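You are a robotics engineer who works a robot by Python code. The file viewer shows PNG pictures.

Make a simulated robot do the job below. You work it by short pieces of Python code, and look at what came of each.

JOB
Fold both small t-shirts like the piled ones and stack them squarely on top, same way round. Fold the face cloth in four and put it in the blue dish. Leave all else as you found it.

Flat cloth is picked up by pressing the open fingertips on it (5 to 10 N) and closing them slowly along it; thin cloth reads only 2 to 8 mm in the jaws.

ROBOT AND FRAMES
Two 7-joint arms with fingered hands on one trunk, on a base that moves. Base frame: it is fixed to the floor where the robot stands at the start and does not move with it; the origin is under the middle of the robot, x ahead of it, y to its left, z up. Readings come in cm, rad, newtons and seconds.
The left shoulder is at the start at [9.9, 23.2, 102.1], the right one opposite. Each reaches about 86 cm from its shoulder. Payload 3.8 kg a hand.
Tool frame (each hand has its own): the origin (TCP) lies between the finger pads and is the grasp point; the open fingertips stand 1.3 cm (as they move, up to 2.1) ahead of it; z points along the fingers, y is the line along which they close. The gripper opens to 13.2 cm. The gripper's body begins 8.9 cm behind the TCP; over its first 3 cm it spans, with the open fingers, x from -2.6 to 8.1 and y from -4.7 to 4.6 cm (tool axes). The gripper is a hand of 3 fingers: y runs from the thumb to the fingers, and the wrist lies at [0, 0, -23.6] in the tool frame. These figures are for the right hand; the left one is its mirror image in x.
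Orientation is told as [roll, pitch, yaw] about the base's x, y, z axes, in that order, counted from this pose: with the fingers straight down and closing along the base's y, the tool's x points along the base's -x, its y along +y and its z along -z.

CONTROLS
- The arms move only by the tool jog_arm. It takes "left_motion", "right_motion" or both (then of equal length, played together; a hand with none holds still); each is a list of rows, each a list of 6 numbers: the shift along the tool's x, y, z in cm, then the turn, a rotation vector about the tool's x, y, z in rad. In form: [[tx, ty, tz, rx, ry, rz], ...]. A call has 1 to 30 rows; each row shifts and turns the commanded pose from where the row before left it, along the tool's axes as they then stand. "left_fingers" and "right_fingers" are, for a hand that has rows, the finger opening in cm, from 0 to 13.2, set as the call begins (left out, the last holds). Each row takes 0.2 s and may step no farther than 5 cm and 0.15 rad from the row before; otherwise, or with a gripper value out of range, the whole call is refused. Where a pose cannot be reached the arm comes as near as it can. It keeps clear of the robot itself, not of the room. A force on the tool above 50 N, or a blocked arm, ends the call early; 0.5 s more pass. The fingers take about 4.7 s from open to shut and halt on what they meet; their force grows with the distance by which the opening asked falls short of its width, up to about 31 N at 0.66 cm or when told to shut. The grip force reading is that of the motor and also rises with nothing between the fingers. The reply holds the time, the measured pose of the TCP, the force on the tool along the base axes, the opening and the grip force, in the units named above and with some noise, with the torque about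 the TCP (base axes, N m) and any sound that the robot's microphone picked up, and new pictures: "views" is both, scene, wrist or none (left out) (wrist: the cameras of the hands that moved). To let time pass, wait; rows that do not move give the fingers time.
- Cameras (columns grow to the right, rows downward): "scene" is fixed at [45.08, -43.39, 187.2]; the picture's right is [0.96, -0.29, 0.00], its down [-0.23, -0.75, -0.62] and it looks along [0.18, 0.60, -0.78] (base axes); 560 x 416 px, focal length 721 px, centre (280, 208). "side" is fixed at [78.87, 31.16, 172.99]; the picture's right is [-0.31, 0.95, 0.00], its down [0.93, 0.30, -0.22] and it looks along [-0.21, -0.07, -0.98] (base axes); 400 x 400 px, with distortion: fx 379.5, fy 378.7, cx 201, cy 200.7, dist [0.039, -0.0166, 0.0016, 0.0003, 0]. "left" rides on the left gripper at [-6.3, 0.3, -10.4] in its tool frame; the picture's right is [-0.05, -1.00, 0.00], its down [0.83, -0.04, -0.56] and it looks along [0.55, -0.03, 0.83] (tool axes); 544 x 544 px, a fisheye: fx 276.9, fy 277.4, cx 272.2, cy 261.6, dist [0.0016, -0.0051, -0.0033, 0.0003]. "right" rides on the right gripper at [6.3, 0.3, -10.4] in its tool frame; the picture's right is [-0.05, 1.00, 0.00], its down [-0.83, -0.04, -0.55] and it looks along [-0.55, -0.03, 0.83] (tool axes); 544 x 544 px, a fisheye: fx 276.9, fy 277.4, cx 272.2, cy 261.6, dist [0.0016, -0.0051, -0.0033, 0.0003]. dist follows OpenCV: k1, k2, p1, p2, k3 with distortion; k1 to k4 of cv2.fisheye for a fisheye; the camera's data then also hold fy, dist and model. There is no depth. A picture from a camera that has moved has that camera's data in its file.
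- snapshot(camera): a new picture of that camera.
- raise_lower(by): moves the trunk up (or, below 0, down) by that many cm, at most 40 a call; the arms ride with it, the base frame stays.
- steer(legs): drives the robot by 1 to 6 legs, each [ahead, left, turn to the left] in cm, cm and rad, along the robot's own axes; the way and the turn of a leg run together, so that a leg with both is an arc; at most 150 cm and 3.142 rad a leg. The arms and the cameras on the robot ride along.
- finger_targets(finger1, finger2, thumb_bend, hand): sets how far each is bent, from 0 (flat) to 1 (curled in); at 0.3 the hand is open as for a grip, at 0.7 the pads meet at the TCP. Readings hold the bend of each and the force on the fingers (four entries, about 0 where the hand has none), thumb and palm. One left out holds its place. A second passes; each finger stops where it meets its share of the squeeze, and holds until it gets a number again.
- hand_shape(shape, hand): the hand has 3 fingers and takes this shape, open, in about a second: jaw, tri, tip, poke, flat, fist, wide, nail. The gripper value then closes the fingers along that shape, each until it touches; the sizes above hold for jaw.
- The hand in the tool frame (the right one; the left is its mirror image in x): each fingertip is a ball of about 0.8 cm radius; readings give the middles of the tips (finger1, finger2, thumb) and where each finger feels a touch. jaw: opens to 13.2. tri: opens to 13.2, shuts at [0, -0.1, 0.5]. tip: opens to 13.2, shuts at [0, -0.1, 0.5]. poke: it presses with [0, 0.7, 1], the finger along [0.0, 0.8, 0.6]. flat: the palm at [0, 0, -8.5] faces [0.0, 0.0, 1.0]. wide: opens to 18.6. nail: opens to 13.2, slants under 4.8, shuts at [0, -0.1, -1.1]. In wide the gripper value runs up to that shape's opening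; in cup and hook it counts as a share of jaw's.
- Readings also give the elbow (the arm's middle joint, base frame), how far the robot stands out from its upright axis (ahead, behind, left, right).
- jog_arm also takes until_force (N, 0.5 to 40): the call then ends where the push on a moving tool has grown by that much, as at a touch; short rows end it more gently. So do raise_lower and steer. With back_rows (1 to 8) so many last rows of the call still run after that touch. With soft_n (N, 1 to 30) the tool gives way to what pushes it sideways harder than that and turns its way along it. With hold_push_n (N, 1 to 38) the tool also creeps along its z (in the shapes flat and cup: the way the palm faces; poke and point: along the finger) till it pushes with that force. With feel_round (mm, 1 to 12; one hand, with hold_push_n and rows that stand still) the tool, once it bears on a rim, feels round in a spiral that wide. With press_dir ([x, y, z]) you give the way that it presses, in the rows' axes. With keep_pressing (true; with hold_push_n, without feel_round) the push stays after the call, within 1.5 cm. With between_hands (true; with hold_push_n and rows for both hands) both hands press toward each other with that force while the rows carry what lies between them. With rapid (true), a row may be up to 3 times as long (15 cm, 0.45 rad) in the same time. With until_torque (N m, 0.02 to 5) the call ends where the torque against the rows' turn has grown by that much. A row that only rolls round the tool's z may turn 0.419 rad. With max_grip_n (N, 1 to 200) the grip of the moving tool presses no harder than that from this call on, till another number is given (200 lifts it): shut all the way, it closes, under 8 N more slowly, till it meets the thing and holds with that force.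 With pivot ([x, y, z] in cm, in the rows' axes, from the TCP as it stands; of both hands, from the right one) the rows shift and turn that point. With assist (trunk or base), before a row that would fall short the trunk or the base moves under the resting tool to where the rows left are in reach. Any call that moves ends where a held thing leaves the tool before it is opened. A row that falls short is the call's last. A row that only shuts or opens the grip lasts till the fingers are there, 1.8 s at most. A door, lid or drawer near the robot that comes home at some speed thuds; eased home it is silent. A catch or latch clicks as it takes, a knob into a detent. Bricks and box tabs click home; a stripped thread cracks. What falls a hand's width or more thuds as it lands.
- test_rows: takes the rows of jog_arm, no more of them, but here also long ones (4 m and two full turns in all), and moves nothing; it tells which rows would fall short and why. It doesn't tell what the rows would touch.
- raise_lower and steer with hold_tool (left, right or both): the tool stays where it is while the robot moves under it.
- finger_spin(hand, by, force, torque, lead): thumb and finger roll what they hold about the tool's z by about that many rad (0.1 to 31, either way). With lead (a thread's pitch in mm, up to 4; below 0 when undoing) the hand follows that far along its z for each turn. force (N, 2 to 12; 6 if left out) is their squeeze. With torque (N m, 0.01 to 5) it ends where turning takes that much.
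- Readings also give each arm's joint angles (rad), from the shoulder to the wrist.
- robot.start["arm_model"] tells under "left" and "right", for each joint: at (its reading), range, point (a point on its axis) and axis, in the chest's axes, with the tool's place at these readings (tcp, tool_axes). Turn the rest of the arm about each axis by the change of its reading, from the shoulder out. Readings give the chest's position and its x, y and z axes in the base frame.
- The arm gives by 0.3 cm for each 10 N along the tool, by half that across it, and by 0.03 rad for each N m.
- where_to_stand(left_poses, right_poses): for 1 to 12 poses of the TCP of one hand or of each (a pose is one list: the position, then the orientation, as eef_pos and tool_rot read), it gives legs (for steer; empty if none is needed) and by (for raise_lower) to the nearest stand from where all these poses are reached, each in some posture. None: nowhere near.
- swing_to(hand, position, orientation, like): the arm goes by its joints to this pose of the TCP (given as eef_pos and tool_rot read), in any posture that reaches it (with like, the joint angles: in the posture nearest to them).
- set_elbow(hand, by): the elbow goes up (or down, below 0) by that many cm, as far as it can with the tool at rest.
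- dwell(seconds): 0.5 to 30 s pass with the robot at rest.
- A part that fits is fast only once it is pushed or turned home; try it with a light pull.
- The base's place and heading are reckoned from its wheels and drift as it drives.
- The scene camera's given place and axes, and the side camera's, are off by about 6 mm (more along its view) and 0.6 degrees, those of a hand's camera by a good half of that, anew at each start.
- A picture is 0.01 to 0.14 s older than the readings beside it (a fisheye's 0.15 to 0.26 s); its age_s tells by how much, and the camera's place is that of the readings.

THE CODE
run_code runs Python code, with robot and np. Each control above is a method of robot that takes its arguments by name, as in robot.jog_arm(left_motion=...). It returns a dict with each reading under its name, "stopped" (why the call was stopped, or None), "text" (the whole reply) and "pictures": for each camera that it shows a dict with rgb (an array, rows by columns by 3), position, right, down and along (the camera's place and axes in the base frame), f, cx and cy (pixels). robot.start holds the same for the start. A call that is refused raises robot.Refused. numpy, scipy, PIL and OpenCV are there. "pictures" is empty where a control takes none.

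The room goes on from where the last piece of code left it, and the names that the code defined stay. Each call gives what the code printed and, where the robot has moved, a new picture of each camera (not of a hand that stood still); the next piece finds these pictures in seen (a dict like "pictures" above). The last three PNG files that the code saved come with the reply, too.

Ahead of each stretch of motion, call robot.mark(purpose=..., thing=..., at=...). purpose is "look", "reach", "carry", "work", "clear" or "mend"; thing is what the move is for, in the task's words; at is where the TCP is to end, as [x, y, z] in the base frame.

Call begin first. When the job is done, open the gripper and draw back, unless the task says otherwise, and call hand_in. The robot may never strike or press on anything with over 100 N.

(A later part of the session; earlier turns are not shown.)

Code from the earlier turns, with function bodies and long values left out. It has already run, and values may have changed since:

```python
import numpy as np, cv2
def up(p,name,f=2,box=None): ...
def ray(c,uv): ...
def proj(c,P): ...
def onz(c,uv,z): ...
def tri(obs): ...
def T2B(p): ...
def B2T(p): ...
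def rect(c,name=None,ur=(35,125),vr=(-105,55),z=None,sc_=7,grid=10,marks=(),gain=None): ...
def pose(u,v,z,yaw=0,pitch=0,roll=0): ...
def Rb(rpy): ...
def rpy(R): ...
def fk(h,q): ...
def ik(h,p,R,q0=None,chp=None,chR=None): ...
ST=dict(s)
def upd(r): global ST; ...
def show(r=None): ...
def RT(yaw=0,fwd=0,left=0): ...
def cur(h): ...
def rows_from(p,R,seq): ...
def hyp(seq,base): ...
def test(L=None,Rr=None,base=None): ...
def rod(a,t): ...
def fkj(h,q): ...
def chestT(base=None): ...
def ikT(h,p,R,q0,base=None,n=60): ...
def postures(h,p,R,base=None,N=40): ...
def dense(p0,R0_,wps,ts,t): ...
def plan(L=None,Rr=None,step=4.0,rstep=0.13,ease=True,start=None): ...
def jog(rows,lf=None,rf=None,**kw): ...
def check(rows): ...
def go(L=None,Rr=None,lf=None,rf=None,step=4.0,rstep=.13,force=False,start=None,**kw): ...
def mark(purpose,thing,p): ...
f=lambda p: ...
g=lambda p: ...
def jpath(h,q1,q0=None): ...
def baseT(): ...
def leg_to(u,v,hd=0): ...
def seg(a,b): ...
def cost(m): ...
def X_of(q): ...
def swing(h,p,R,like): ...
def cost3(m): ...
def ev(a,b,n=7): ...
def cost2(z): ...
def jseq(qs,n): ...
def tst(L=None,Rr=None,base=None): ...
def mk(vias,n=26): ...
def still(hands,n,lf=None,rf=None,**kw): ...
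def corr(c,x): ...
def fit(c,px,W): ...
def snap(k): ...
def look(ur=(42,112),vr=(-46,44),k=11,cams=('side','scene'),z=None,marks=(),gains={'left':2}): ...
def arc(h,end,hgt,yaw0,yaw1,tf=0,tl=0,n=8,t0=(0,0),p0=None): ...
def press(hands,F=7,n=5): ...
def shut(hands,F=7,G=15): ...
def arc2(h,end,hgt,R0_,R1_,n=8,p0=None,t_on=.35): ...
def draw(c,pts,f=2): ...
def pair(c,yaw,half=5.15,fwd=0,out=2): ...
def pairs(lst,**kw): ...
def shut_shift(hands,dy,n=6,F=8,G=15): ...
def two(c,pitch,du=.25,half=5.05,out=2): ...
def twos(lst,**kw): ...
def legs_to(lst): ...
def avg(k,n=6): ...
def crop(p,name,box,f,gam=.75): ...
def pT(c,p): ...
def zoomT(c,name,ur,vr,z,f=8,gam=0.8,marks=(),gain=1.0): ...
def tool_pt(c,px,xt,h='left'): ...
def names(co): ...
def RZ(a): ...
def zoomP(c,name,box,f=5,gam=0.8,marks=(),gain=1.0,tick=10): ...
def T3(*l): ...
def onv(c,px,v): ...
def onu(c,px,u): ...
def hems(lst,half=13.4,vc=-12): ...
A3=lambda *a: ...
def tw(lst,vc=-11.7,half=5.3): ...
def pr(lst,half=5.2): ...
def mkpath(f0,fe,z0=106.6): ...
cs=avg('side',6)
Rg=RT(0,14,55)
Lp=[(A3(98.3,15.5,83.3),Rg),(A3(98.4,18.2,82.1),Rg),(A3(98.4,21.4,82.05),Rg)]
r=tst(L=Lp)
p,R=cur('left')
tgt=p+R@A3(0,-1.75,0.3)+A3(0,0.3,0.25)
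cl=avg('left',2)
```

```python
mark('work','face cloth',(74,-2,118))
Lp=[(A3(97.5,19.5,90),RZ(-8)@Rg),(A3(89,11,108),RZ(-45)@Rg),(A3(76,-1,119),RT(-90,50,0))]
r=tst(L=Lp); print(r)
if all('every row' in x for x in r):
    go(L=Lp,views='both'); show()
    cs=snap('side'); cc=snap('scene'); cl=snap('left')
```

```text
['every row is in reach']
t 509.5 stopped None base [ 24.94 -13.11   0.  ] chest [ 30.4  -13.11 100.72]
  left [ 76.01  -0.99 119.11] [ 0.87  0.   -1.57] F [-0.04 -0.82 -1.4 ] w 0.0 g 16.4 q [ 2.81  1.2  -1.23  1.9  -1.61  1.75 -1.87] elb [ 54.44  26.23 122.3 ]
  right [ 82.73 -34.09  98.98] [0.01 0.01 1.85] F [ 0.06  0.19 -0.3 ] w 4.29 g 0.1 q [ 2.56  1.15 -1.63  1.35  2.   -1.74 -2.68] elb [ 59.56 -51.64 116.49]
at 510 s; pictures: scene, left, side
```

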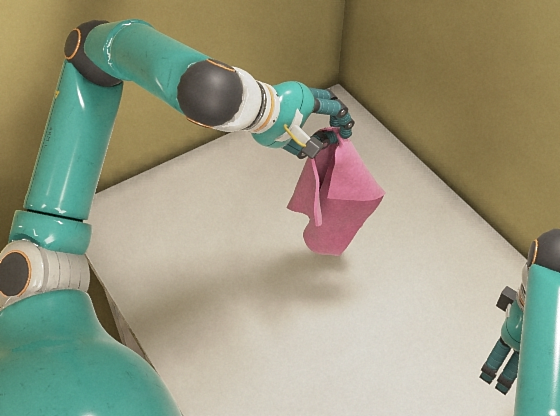

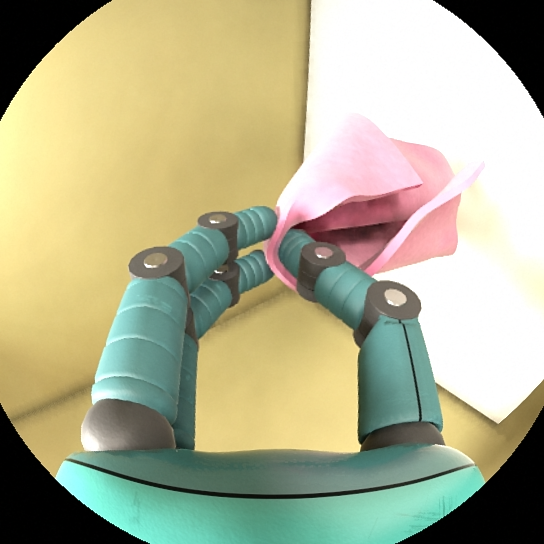

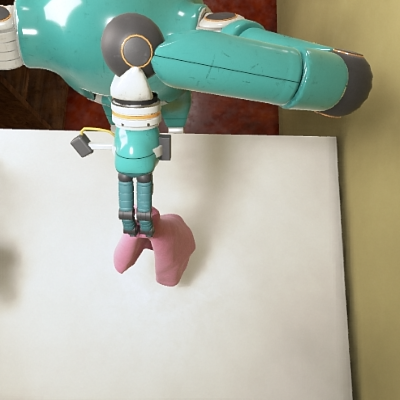

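```python
cs=snap('side'); cc=snap('scene'); cl=snap('left'); cr=snap('right')
zoomP(cc,'a.png',(275,105,400,270),f=6,gam=0.9)
zoomP(cl,'b.png',(255,100,500,300),f=4,gam=1.8,tick=20)
zoomP(cs,'c.png',(100,195,210,295),f=8,gam=0.9)
```

```text
at 514 s; pictures: a.png, b.png, c.png
```

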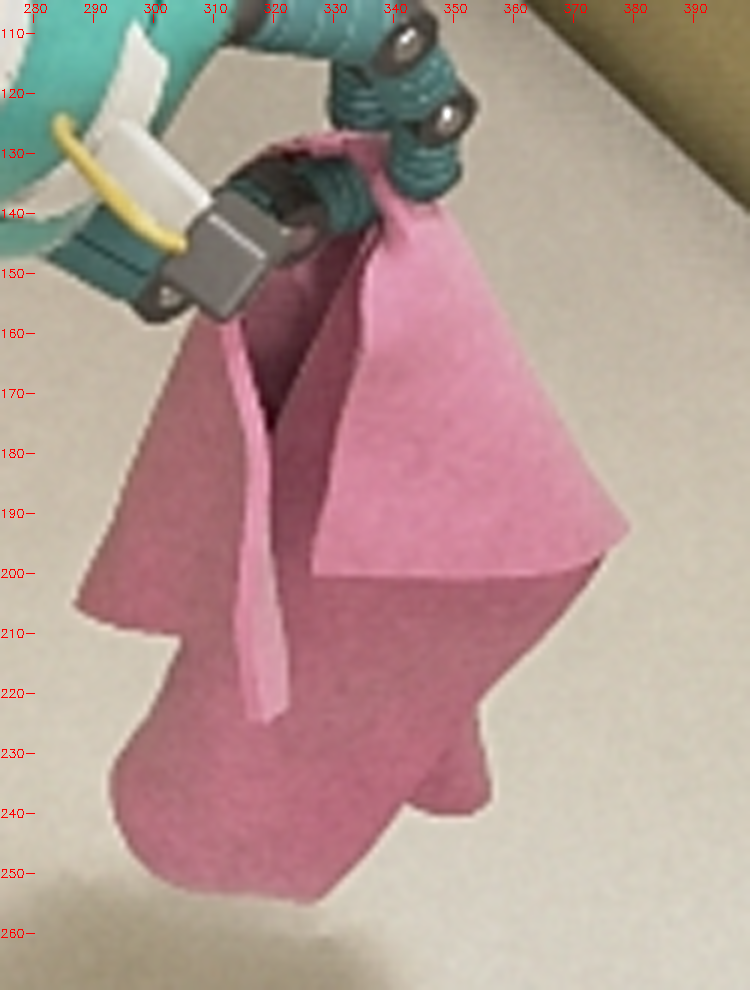

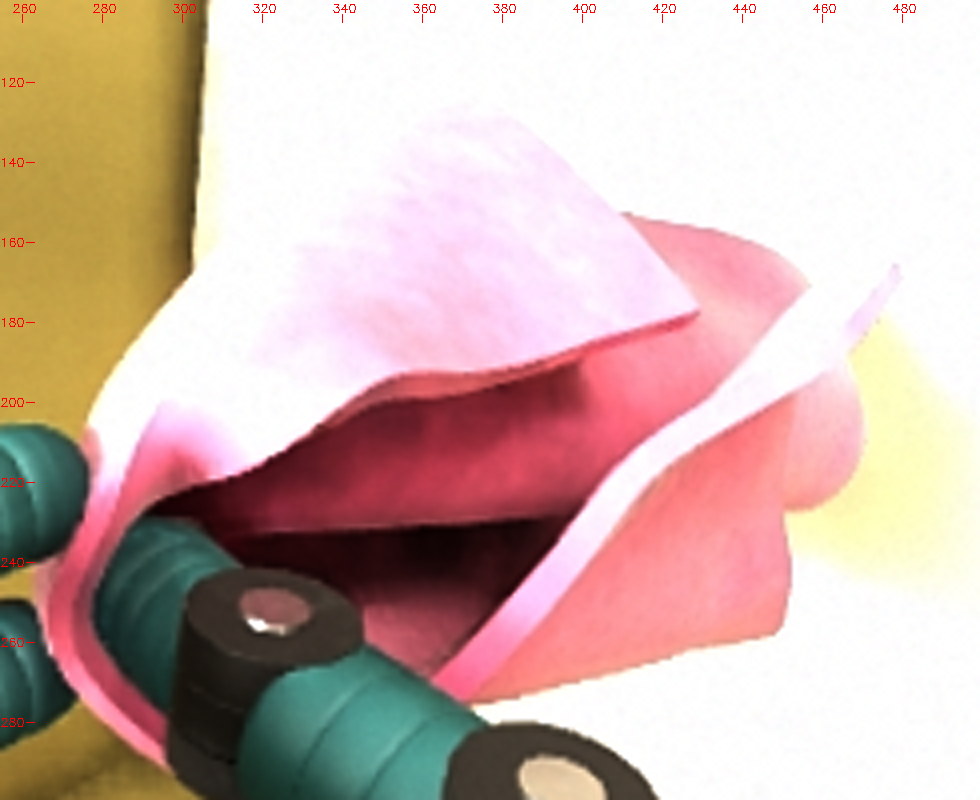

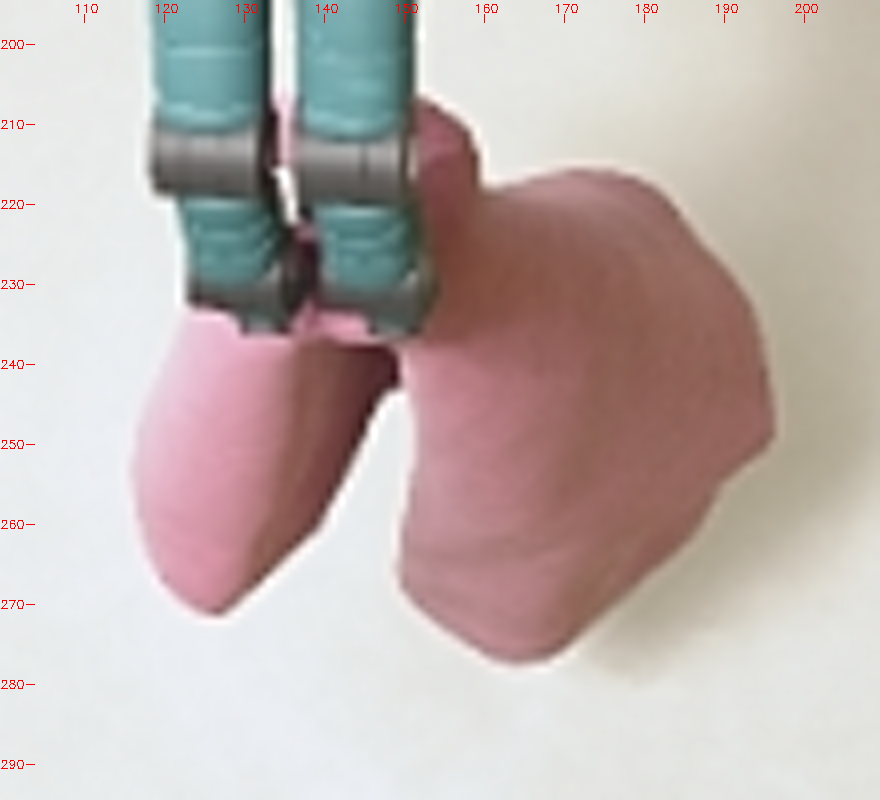

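```python
print('R corner',T3((cc,(326.5,200)),(cl,(429,178))))
print('L corner',T3((cc,(317,224)),(cl,(480,166))))
print('R fold',T3((cc,(379,192)),(cs,(126.5,271))))
print('L fold',T3((cc,(287,205)),(cl,(449,258))))
print('edge mid',T3((cc,(335,165)),(cl,(352,194))))
print('bottom R',T3((cc,(326,255)),(cs,(139,260))), [B2T(onz(cc,(326,255),z)).round(1) for z in (88,90,92,95)])
zoomP(cr,'a.png',(100,300,400,450),f=3,gam=1.0,tick=20)
```

```text
R corner (array([ 73.6,  -3.9, 108.1]), [[0.6, -0.1], [1.0, 1.0]])
L corner (array([ 70.7,  -5.7, 106.4]), [[0.6, -0.0], [0.7, 1.1]])
R fold (array([ 82. ,  -5.5, 106. ]), [[0.2, 0.0], [0.1, -0.1]])
L fold (array([ 71.7,   3.7, 100.6]), [[-1.2, -0.7], [-0.2, -2.3]])
edge mid (array([ 75.5,  -2.9, 113.7]), [[1.6, -1.7], [6.0, 1.0]])
bottom R (array([77.3, -4.3, 91.9]), [[15.4, 0.4], [7.8, -9.4]]) [array([[77.1, -0.7, 88. ]]), array([[76.2, -1.8, 90. ]]), array([[75.2, -2.9, 92. ]]), array([[73.9, -4.5, 95. ]])]
at 514 s; pictures: a.png
```

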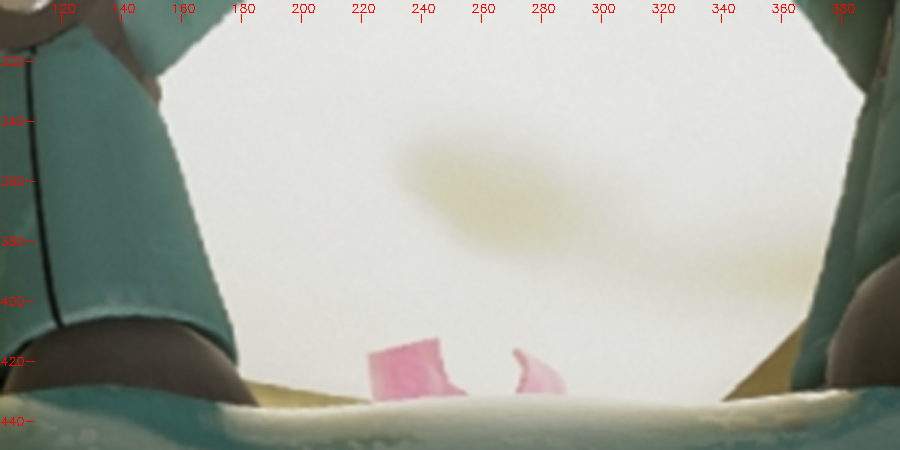

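```python
Cl=A3(70.7,-5.7,106.4); e1=A3(0.1,0.55,0.83); e2=A3(0.09,0.85,-0.52)
Rg=RZ(-5)@RT(90,0,58); P=Cl+2.4*e1+1.8*e2; print(P,Rg.round(2))
Rp=[(A3(76,-22,107),RT(97,0,30)),(P-7*Rg[:,2],Rg)]
r=tst(Rr=Rp+[(P,Rg)]); print(r)
mark('reach','face cloth corner',tuple(P))
if all('every row' in x for x in r):
    go(Rr=Rp,rf=2.6,views='both'); show()
    cc=snap('scene'); cl=snap('left'); cr=snap('right')
    zoomP(cr,'a.png',(150,100,400,400),f=3,gam=1.0,tick=20,marks=[Cl,P,Cl+5*e1,Cl+5*e2])
    zoomP(cl,'b.png',(255,60,544,300),f=3,gam=1.8,tick=20,marks=[Cl,P,Cl+5*e1,Cl+5*e2])
```

```text
[ 71.1   -2.85 107.46] [[-0.05 -1.    0.07]
 [-0.53  0.09  0.84]
 [-0.85  0.   -0.53]]
['every row is in reach']
t 518.8 stopped None base [ 24.94 -13.11   0.  ] chest [ 30.4  -13.11 100.72]
  left [ 76.06  -0.97 119.08] [ 0.87 -0.   -1.57] F [-0.22 -1.08 -1.8 ] w 0.0 g 15.8 q [ 2.81  1.2  -1.23  1.9  -1.61  1.74 -1.87] elb [ 54.44  26.23 122.3 ]
  right [ 70.62  -8.76 111.11] [-0.   -1.01  1.48] F [ 0.21  0.35 -0.6 ] w 2.58 g 0.1 q [ 2.54  1.28 -1.36  1.9   2.4  -0.8  -1.91] elb [ 57.04 -55.14 116.42]
at 519 s; pictures: scene, right, side, a.png, b.png
```

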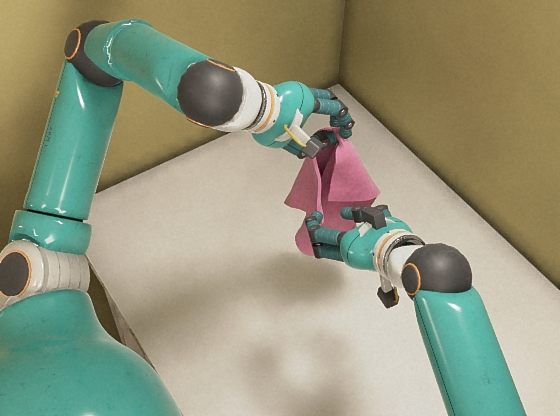

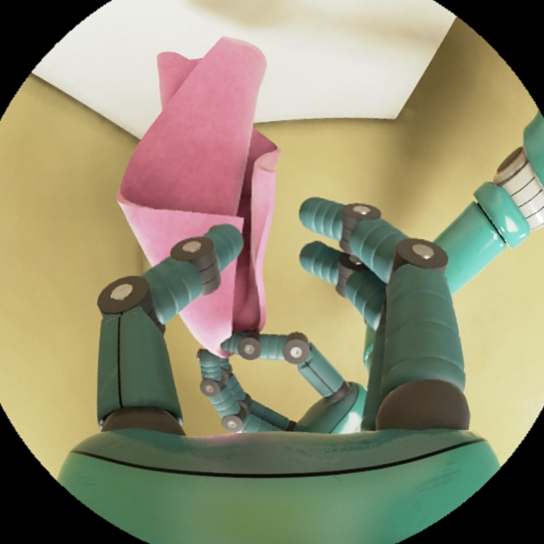

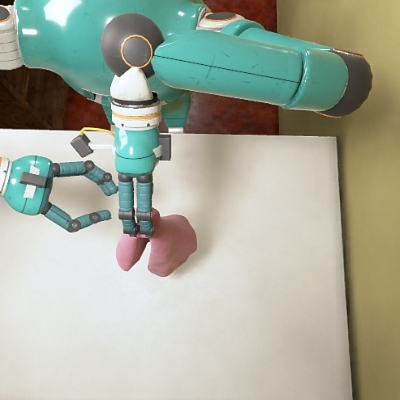

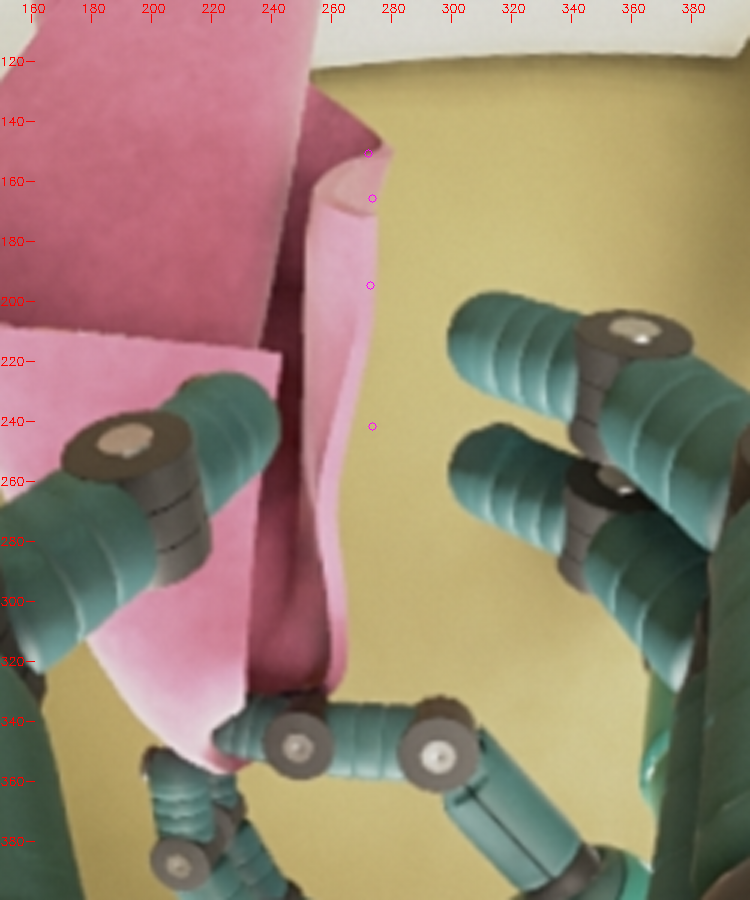

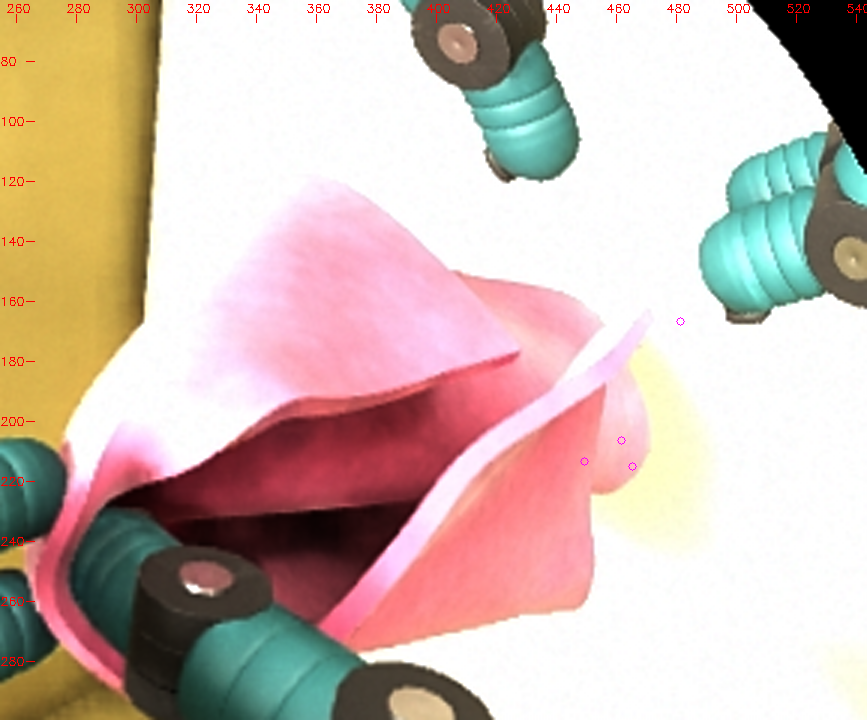

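```python
print('L corner',T3((cr,(273,171)),(cl,(471,163))))
print('R corner',T3((cr,(243,217)),(cl,(428,177))))
for a in [(274,200),(270,230),(263,260),(259,290)]:
    best=None
    for b in [(471,163),(466,172),(460,180),(450,187),(440,192),(430,198),(420,203),(412,211),(405,220),(398,230),(390,240),(380,250)]:
        X,e=T3((cr,a),(cl,b)); s=np.abs(e).sum()
        if best is None or s<best[0]: best=(round(s,1),b,X)
    print(a,best)
print('side edge',T3((cr,(255,165)),(cl,(455,190))),T3((cr,(279,149)),(cl,(450,260))))
for k in range(3):
    c1=snap('right'); im=np.asarray(c1['rgb']).astype(int); row=im[200,230:300]; m=np.where((row[:,0]-row[:,1]>25))[0]; print(m.min()+230,m.max()+230)
```

```text
L corner (array([ 71.1,  -5.7, 106.7]), [[-5.6, 1.2], [4.4, 1.9]])
R corner (array([ 73.2,  -4.1, 109.1]), [[-4.3, 1.3], [4.0, 2.1]])
(274, 200) (np.float64(7.9), (471, 163), array([ 70.9,  -5.8, 108.4]))
(270, 230) (np.float64(1.8), (466, 172), array([ 71.1,  -5.4, 110. ]))
(263, 260) (np.float64(1.0), (440, 192), array([ 71.8,  -4.1, 111.7]))
(259, 290) (np.float64(0.4), (420, 203), array([ 72.2,  -3.7, 113.6]))
side edge (array([ 72.2,  -3.3, 105.4]), [[-0.7, 0.1], [0.6, 0.3]]) (array([ 71.1,   3.6, 101.7]), [[-1.4, 0.2], [1.3, 0.7]])
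230 275
230 275
230 275
at 519 s; pictures: none, as the robot has not moved
```

```python
Rg=RZ(-10)@RT(90,0,78); P=A3(71.6,-3.7,107.0)
Rp=[(P-4.5*Rg[:,2],Rg),(P,Rg)]
r=tst(Rr=Rp); print(r)
if all('every row' in x for x in r):
    go(Rr=Rp,rf=2.1,step=1.6,views='both'); show()
    cl=snap('left'); cr=snap('right')
    zoomP(cr,'a.png',(150,100,400,400),f=3,gam=1.0,tick=20)
    zoomP(cl,'b.png',(255,60,544,300),f=3,gam=1.8,tick=20)
```

```text
['every row is in reach']
t 520.8 stopped None base [ 24.95 -13.14   0.  ] chest [ 30.41 -13.13 100.72]
  left [ 76.05  -0.96 119.09] [ 0.87 -0.   -1.57] F [ 0.5  -0.78 -1.7 ] w 0.0 g 16.1 q [ 2.81  1.2  -1.23  1.9  -1.61  1.74 -1.87] elb [ 54.44  26.23 122.3 ]
  right [ 71.58  -3.7  107.01] [ 0.02 -1.36  1.38] F [ 0.48  0.9  -0.8 ] w 2.14 g 0.1 q [ 2.43  1.25 -1.53  2.12  2.24 -0.12 -1.87] elb [ 58.78 -54.96 113.7 ]
at 521 s; pictures: scene, right, side, a.png, b.png
```

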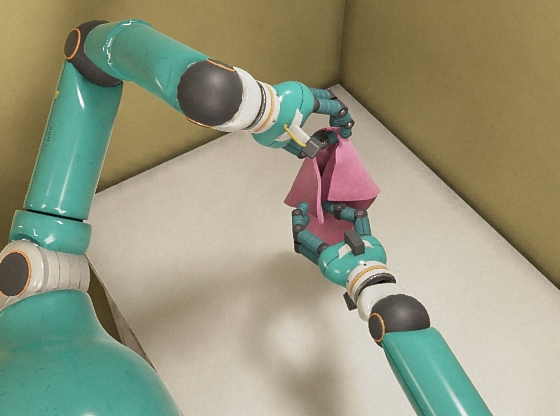

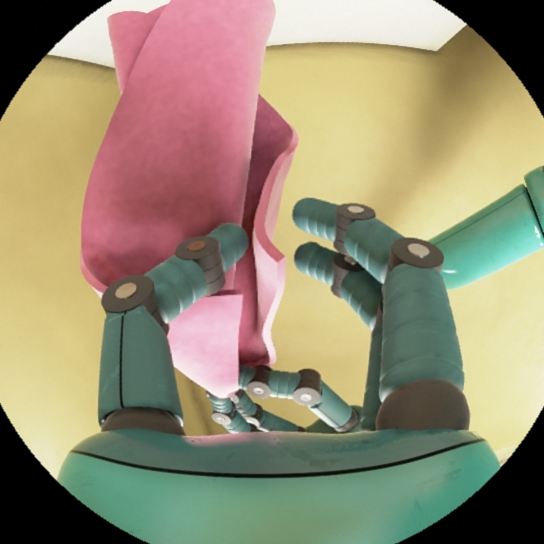

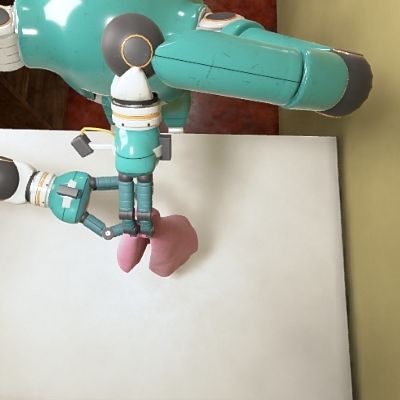

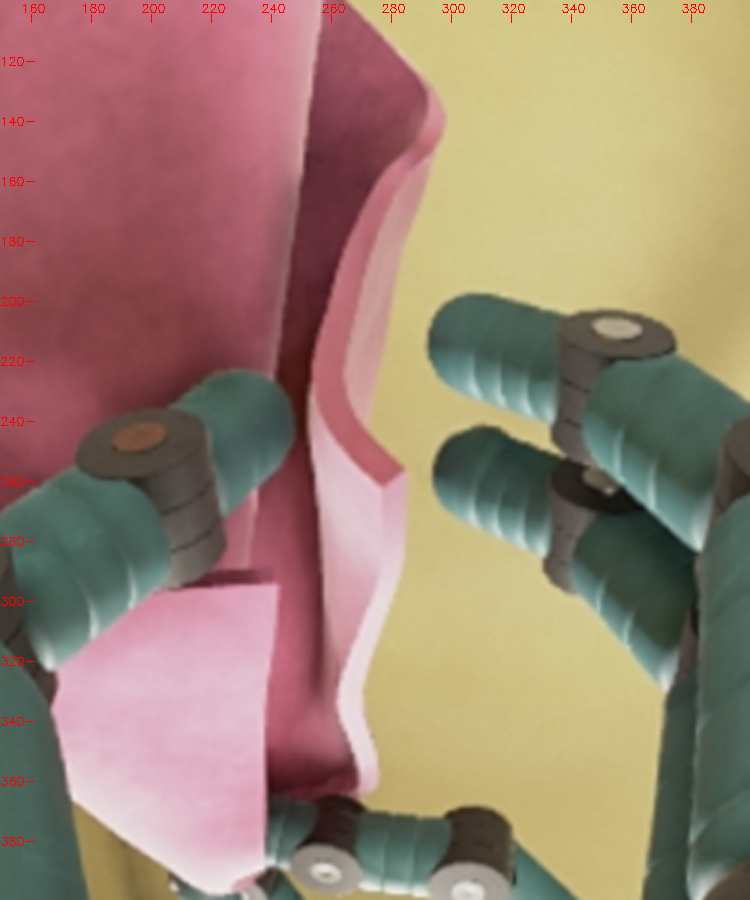

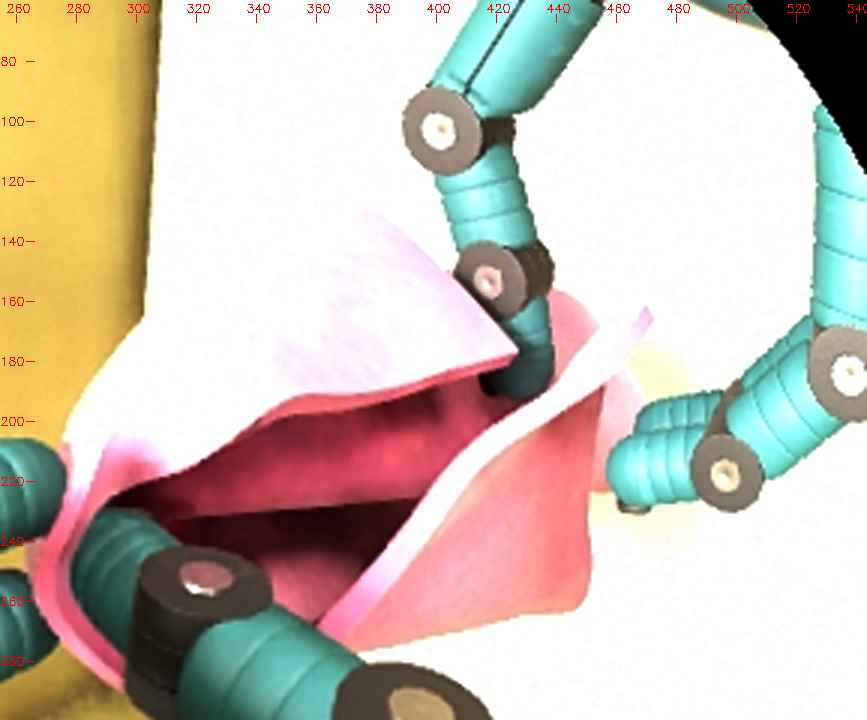

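```python
go(Rr=[(P+A3(0.1,0.2,0.5),Rg)],step=0.12,rf=0,max_grip_n=16); show()
if ST['right_grasp_force']<12: still(['right'],1,rf=0); show()
print(ST['right_fingertips'])
cr=snap('right'); zoomP(cr,'a.png',(150,100,400,400),f=3,gam=1.0,tick=20)
```

```text
t 522.2 stopped None base [ 24.94 -13.11   0.  ] chest [ 30.4  -13.11 100.72]
  left [ 76.04  -0.91 119.07] [ 0.87 -0.   -1.57] F [ 0.49 -0.46 -1.7 ] w 0.0 g 16.0 q [ 2.81  1.2  -1.23  1.9  -1.61  1.74 -1.87] elb [ 54.44  26.23 122.3 ]
  right [ 71.64  -3.49 107.52] [ 0.01 -1.37  1.39] F [ 0.32  1.05 -0.9 ] w 0.0 g 0.0 q [ 2.44  1.25 -1.52  2.12  2.24 -0.12 -1.87] elb [ 58.81 -54.83 113.77]
t 522.8 stopped None base [ 24.94 -13.11   0.  ] chest [ 30.4  -13.11 100.72]
  left [ 76.03  -0.92 119.07] [ 0.87 -0.   -1.57] F [ 0.43 -0.65 -1.8 ] w 0.0 g 15.1 q [ 2.81  1.2  -1.23  1.9  -1.61  1.74 -1.87] elb [ 54.44  26.23 122.3 ]
  right [ 71.63  -3.49 107.52] [ 0.   -1.37  1.39] F [ 0.22  1.08 -0.8 ] w 0.0 g 16.4 q [ 2.44  1.25 -1.52  2.12  2.24 -0.12 -1.87] elb [ 58.81 -54.83 113.77]
[[1.13, 0.31, 0.58], [-1.24, 0.57, 0.53], [-0.08, -0.97, 0.52]]
at 523 s; pictures: scene, right, side, a.png
```

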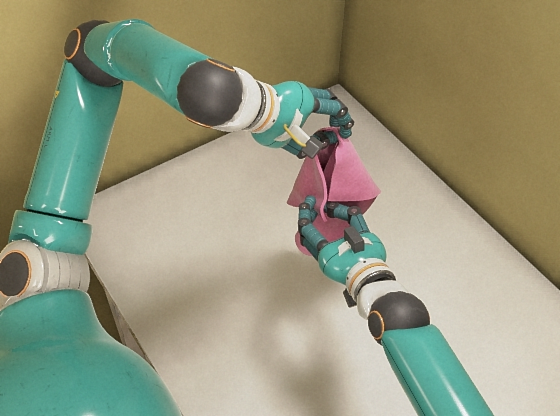

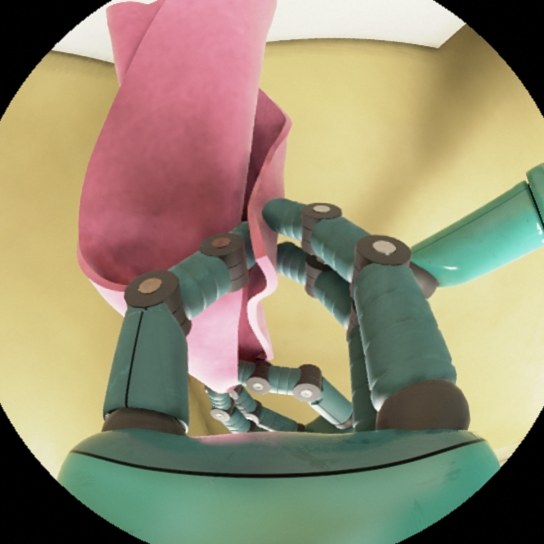

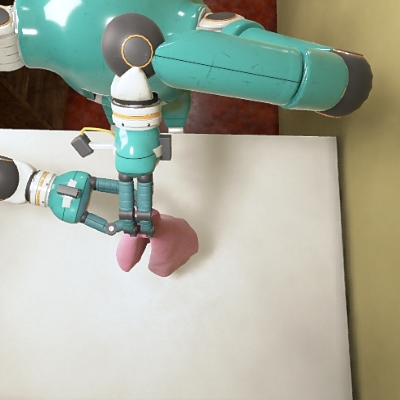

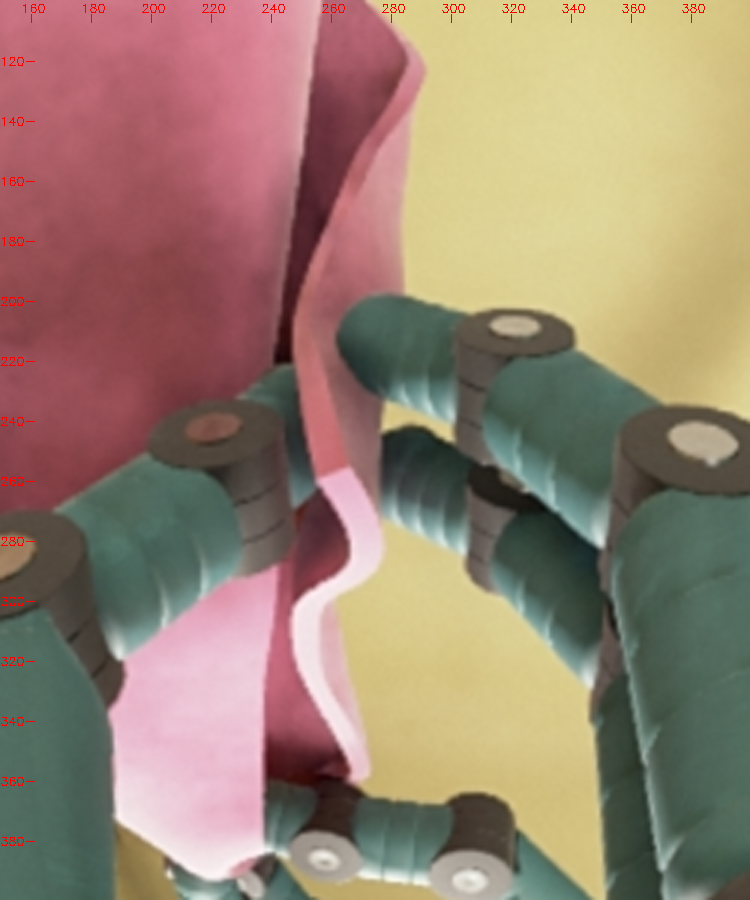

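```python
mark('work','face cloth',(72,-12,121))
still(['left'],1,lf=2.6)
Lp=[(A3(73,2,123),RT(-90,40,0)),(A3(70,9,121),RT(-80,25,-10)),(A3(68,14,112),RT(-70,10,-25))]
Rp=[(A3(71.6,-5,110),RZ(-8)@RT(90,0,74)),(A3(72,-9,117),RT(90,5,45)),(A3(72,-12,120.5),RT(90,12,5))]
r=tst(L=Lp,Rr=Rp); print(r)
if all('every row' in x for x in r):
    go(L=Lp,Rr=Rp,step=2.6,views='both'); show()
```

```text
['every row is in reach']
t 527.7 stopped None base [ 24.94 -13.11   0.  ] chest [ 30.4  -13.11 100.74]
  left [ 68.02  13.94 111.96] [ 0.02 -0.47 -1.23] F [-0.9  -0.56 -1.2 ] w 2.72 g 0.1 q [ 2.54  1.72 -1.15  1.74 -0.85  1.78 -1.93] elb [ 46.04  38.15 113.79]
  right [ 72.01 -11.99 120.57] [-0.21 -0.09  1.58] F [-0.24  0.59 -0.6 ] w 0.0 g 16.2 q [ 2.91  0.68 -1.31  1.04  2.04 -1.97 -1.99] elb [ 56.78 -36.19 126.2 ]
at 528 s; pictures: scene, right, left, side
```

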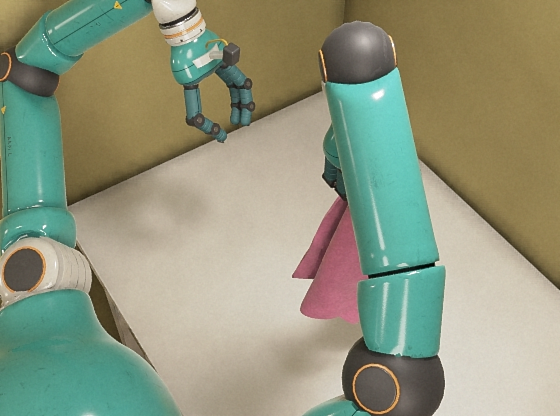

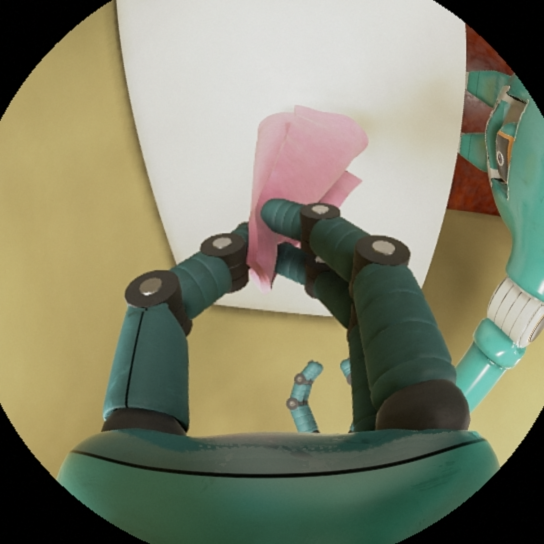

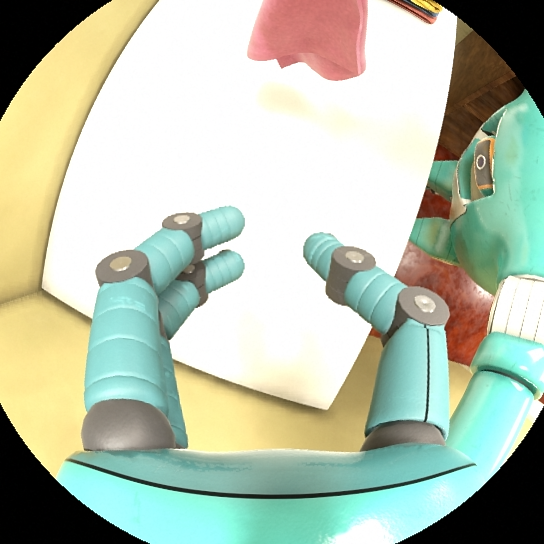

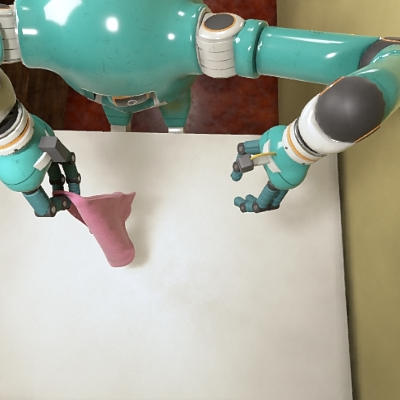

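```python
cs=snap('side'); cc=snap('scene'); cl=snap('left'); cr=snap('right')
print('wall foot',[B2T(onz(cs,px,0)).round(1) for px in [(277,20),(279,130)]])
zoomP(cc,'a.png',(280,180,380,330),f=6,gam=0.9)
zoomP(cl,'b.png',(230,0,390,100),f=6,gam=1.4,tick=20)
zoomP(cr,'c.png',(230,90,390,300),f=4,gam=1.1,tick=20)
```

```text
wall foot [array([[-51.1,  44.1,   0. ]]), array([[ 9.7, 43.9,  0. ]])]
at 531 s; pictures: a.png, b.png, c.png
```

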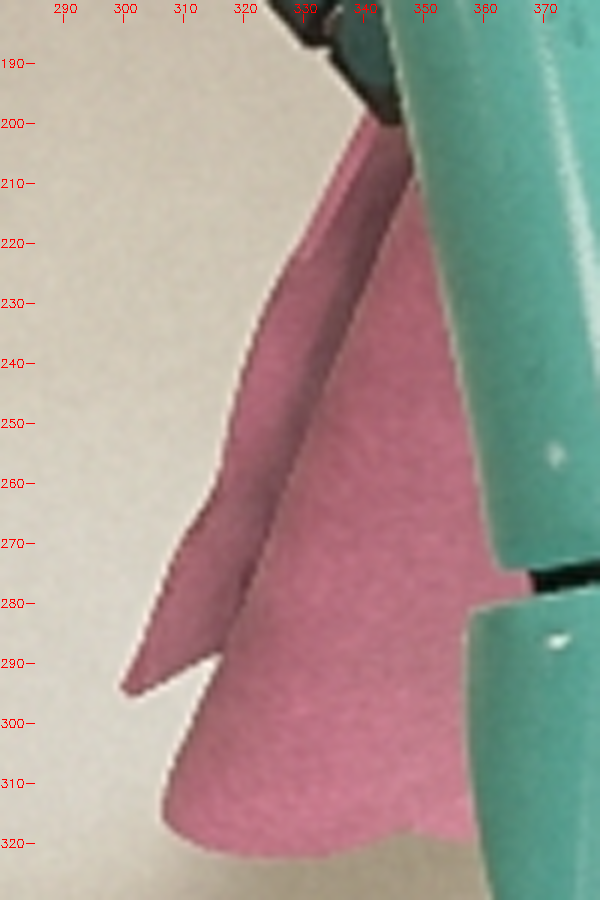

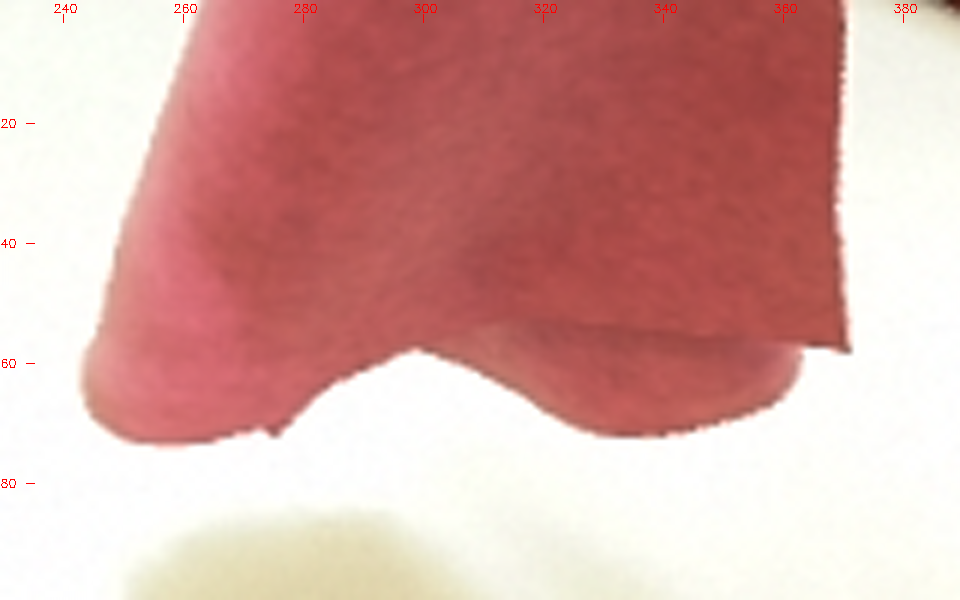

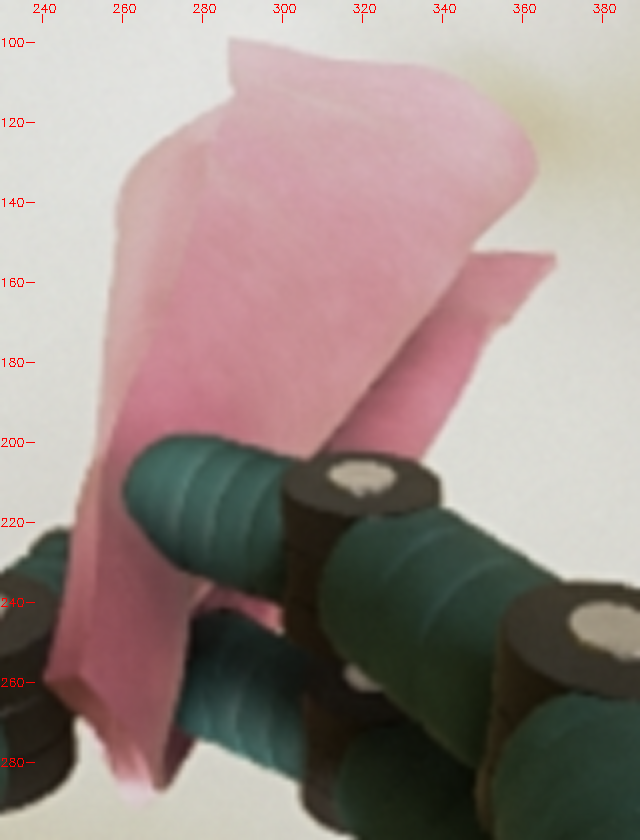

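```python
zoomP(cs,'a.png',(45,175,150,280),f=8,gam=0.9)
```

```text
at 531 s; pictures: a.png
```

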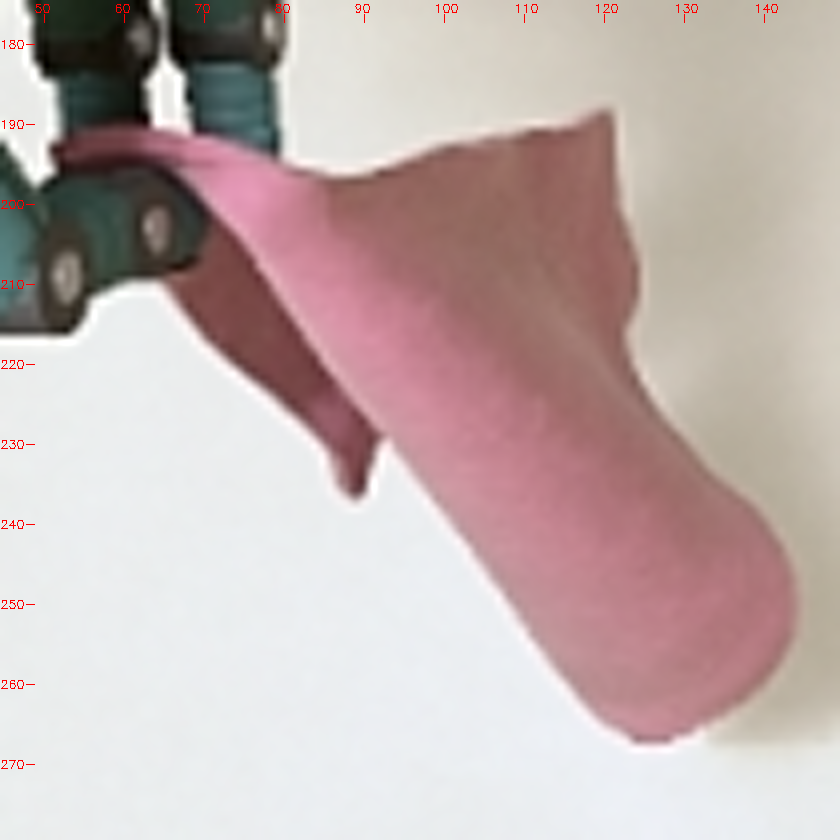

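```python
cs=snap('side');cc=snap('scene');cl=snap('left');cr=snap('right')
print(T3((cc,(301,295)),(cl,(371,58)),(cr,(368,153)),(cs,(120.5,188.5))))
from PIL import Image
Image.fromarray(cc['rgb']).resize((1120,832),Image.LANCZOS).save('a.png')
Image.fromarray(cl['rgb']).resize((900,900),Image.LANCZOS).save('b.png')
Image.fromarray(cr['rgb']).resize((900,900),Image.LANCZOS).save('c.png')
show()
```

```text
(array([65.5, -9.7, 97.6]), [[0.7, -0.4], [0.6, 1.9], [0.4, 1.2], [-1.4, 0.4]])
t 527.7 stopped None base [ 24.94 -13.11   0.  ] chest [ 30.4  -13.11 100.74]
  left [ 68.02  13.94 111.96] [ 0.02 -0.47 -1.23] F [-0.9  -0.56 -1.2 ] w 2.72 g 0.1 q [ 2.54  1.72 -1.15  1.74 -0.85  1.78 -1.93] elb [ 46.04  38.15 113.79]
  right [ 72.01 -11.99 120.57] [-0.21 -0.09  1.58] F [-0.24  0.59 -0.6 ] w 0.0 g 16.2 q [ 2.91  0.68 -1.31  1.04  2.04 -1.97 -1.99] elb [ 56.78 -36.19 126.2 ]
at 535 s; pictures: a.png, b.png, c.png
```

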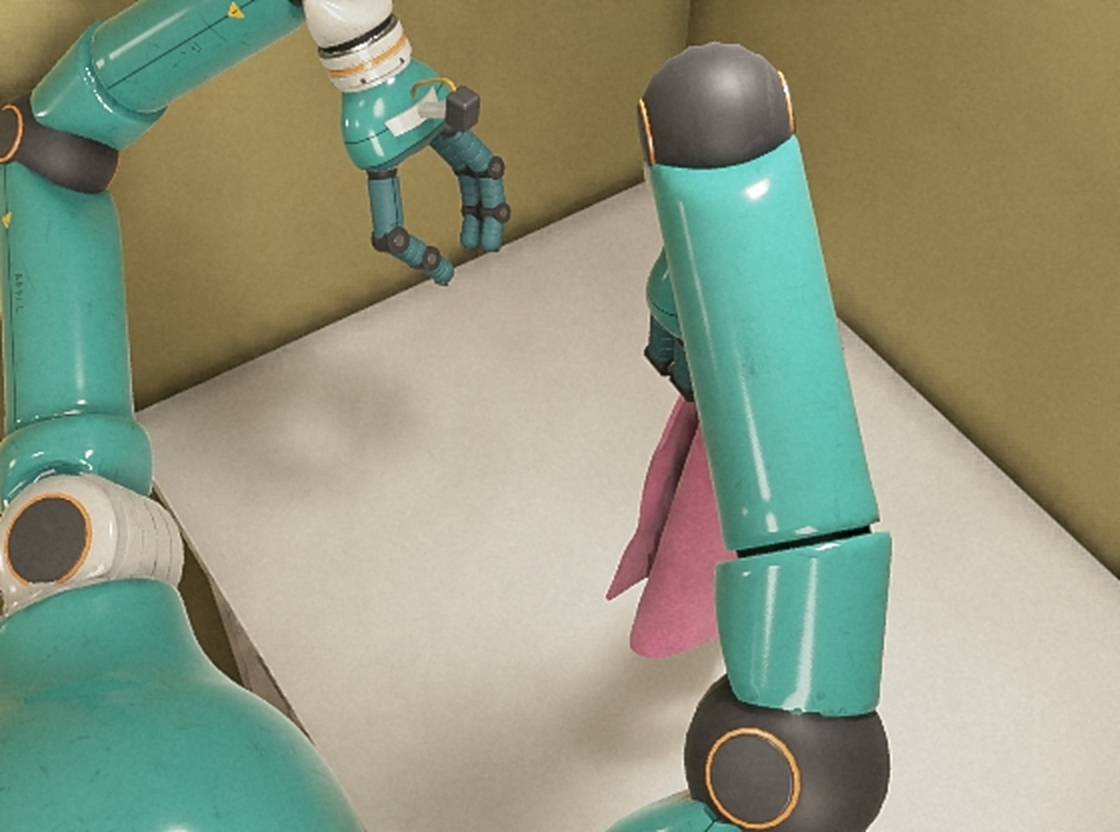

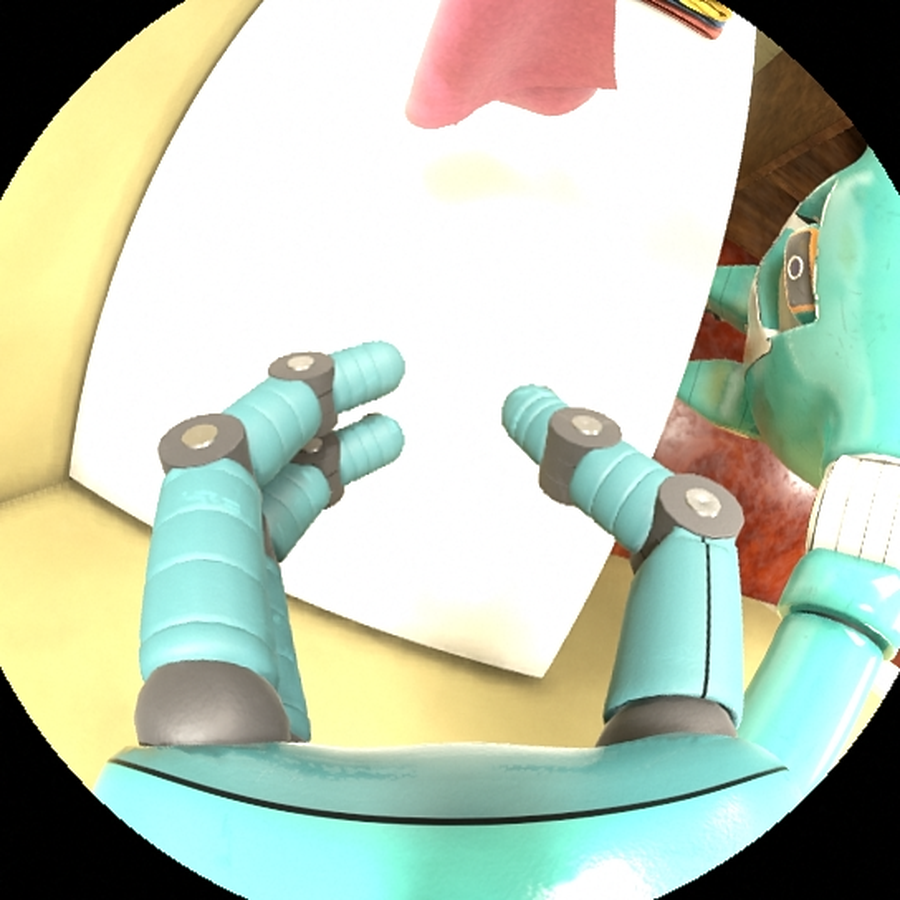

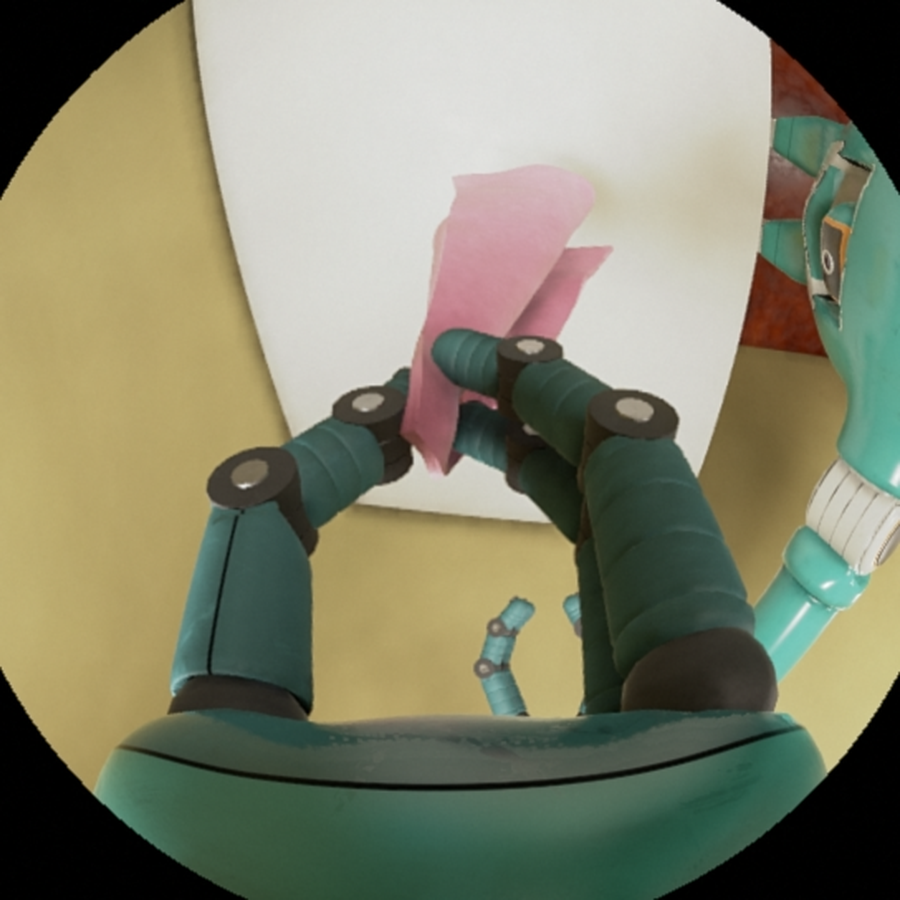

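```python
cs=avg('side',3);cc=avg('scene',3);cl=avg('left',2);cr=avg('right',2)
zoomP(cs,'a.png',(60,150,190,290),f=7)
zoomP(cc,'b.png',(285,170,385,345),f=6)
zoomP(cl,'c.png',(230,0,400,100),f=6,gam=1.5)
```

```text
at 539 s; pictures: a.png, b.png, c.png
```

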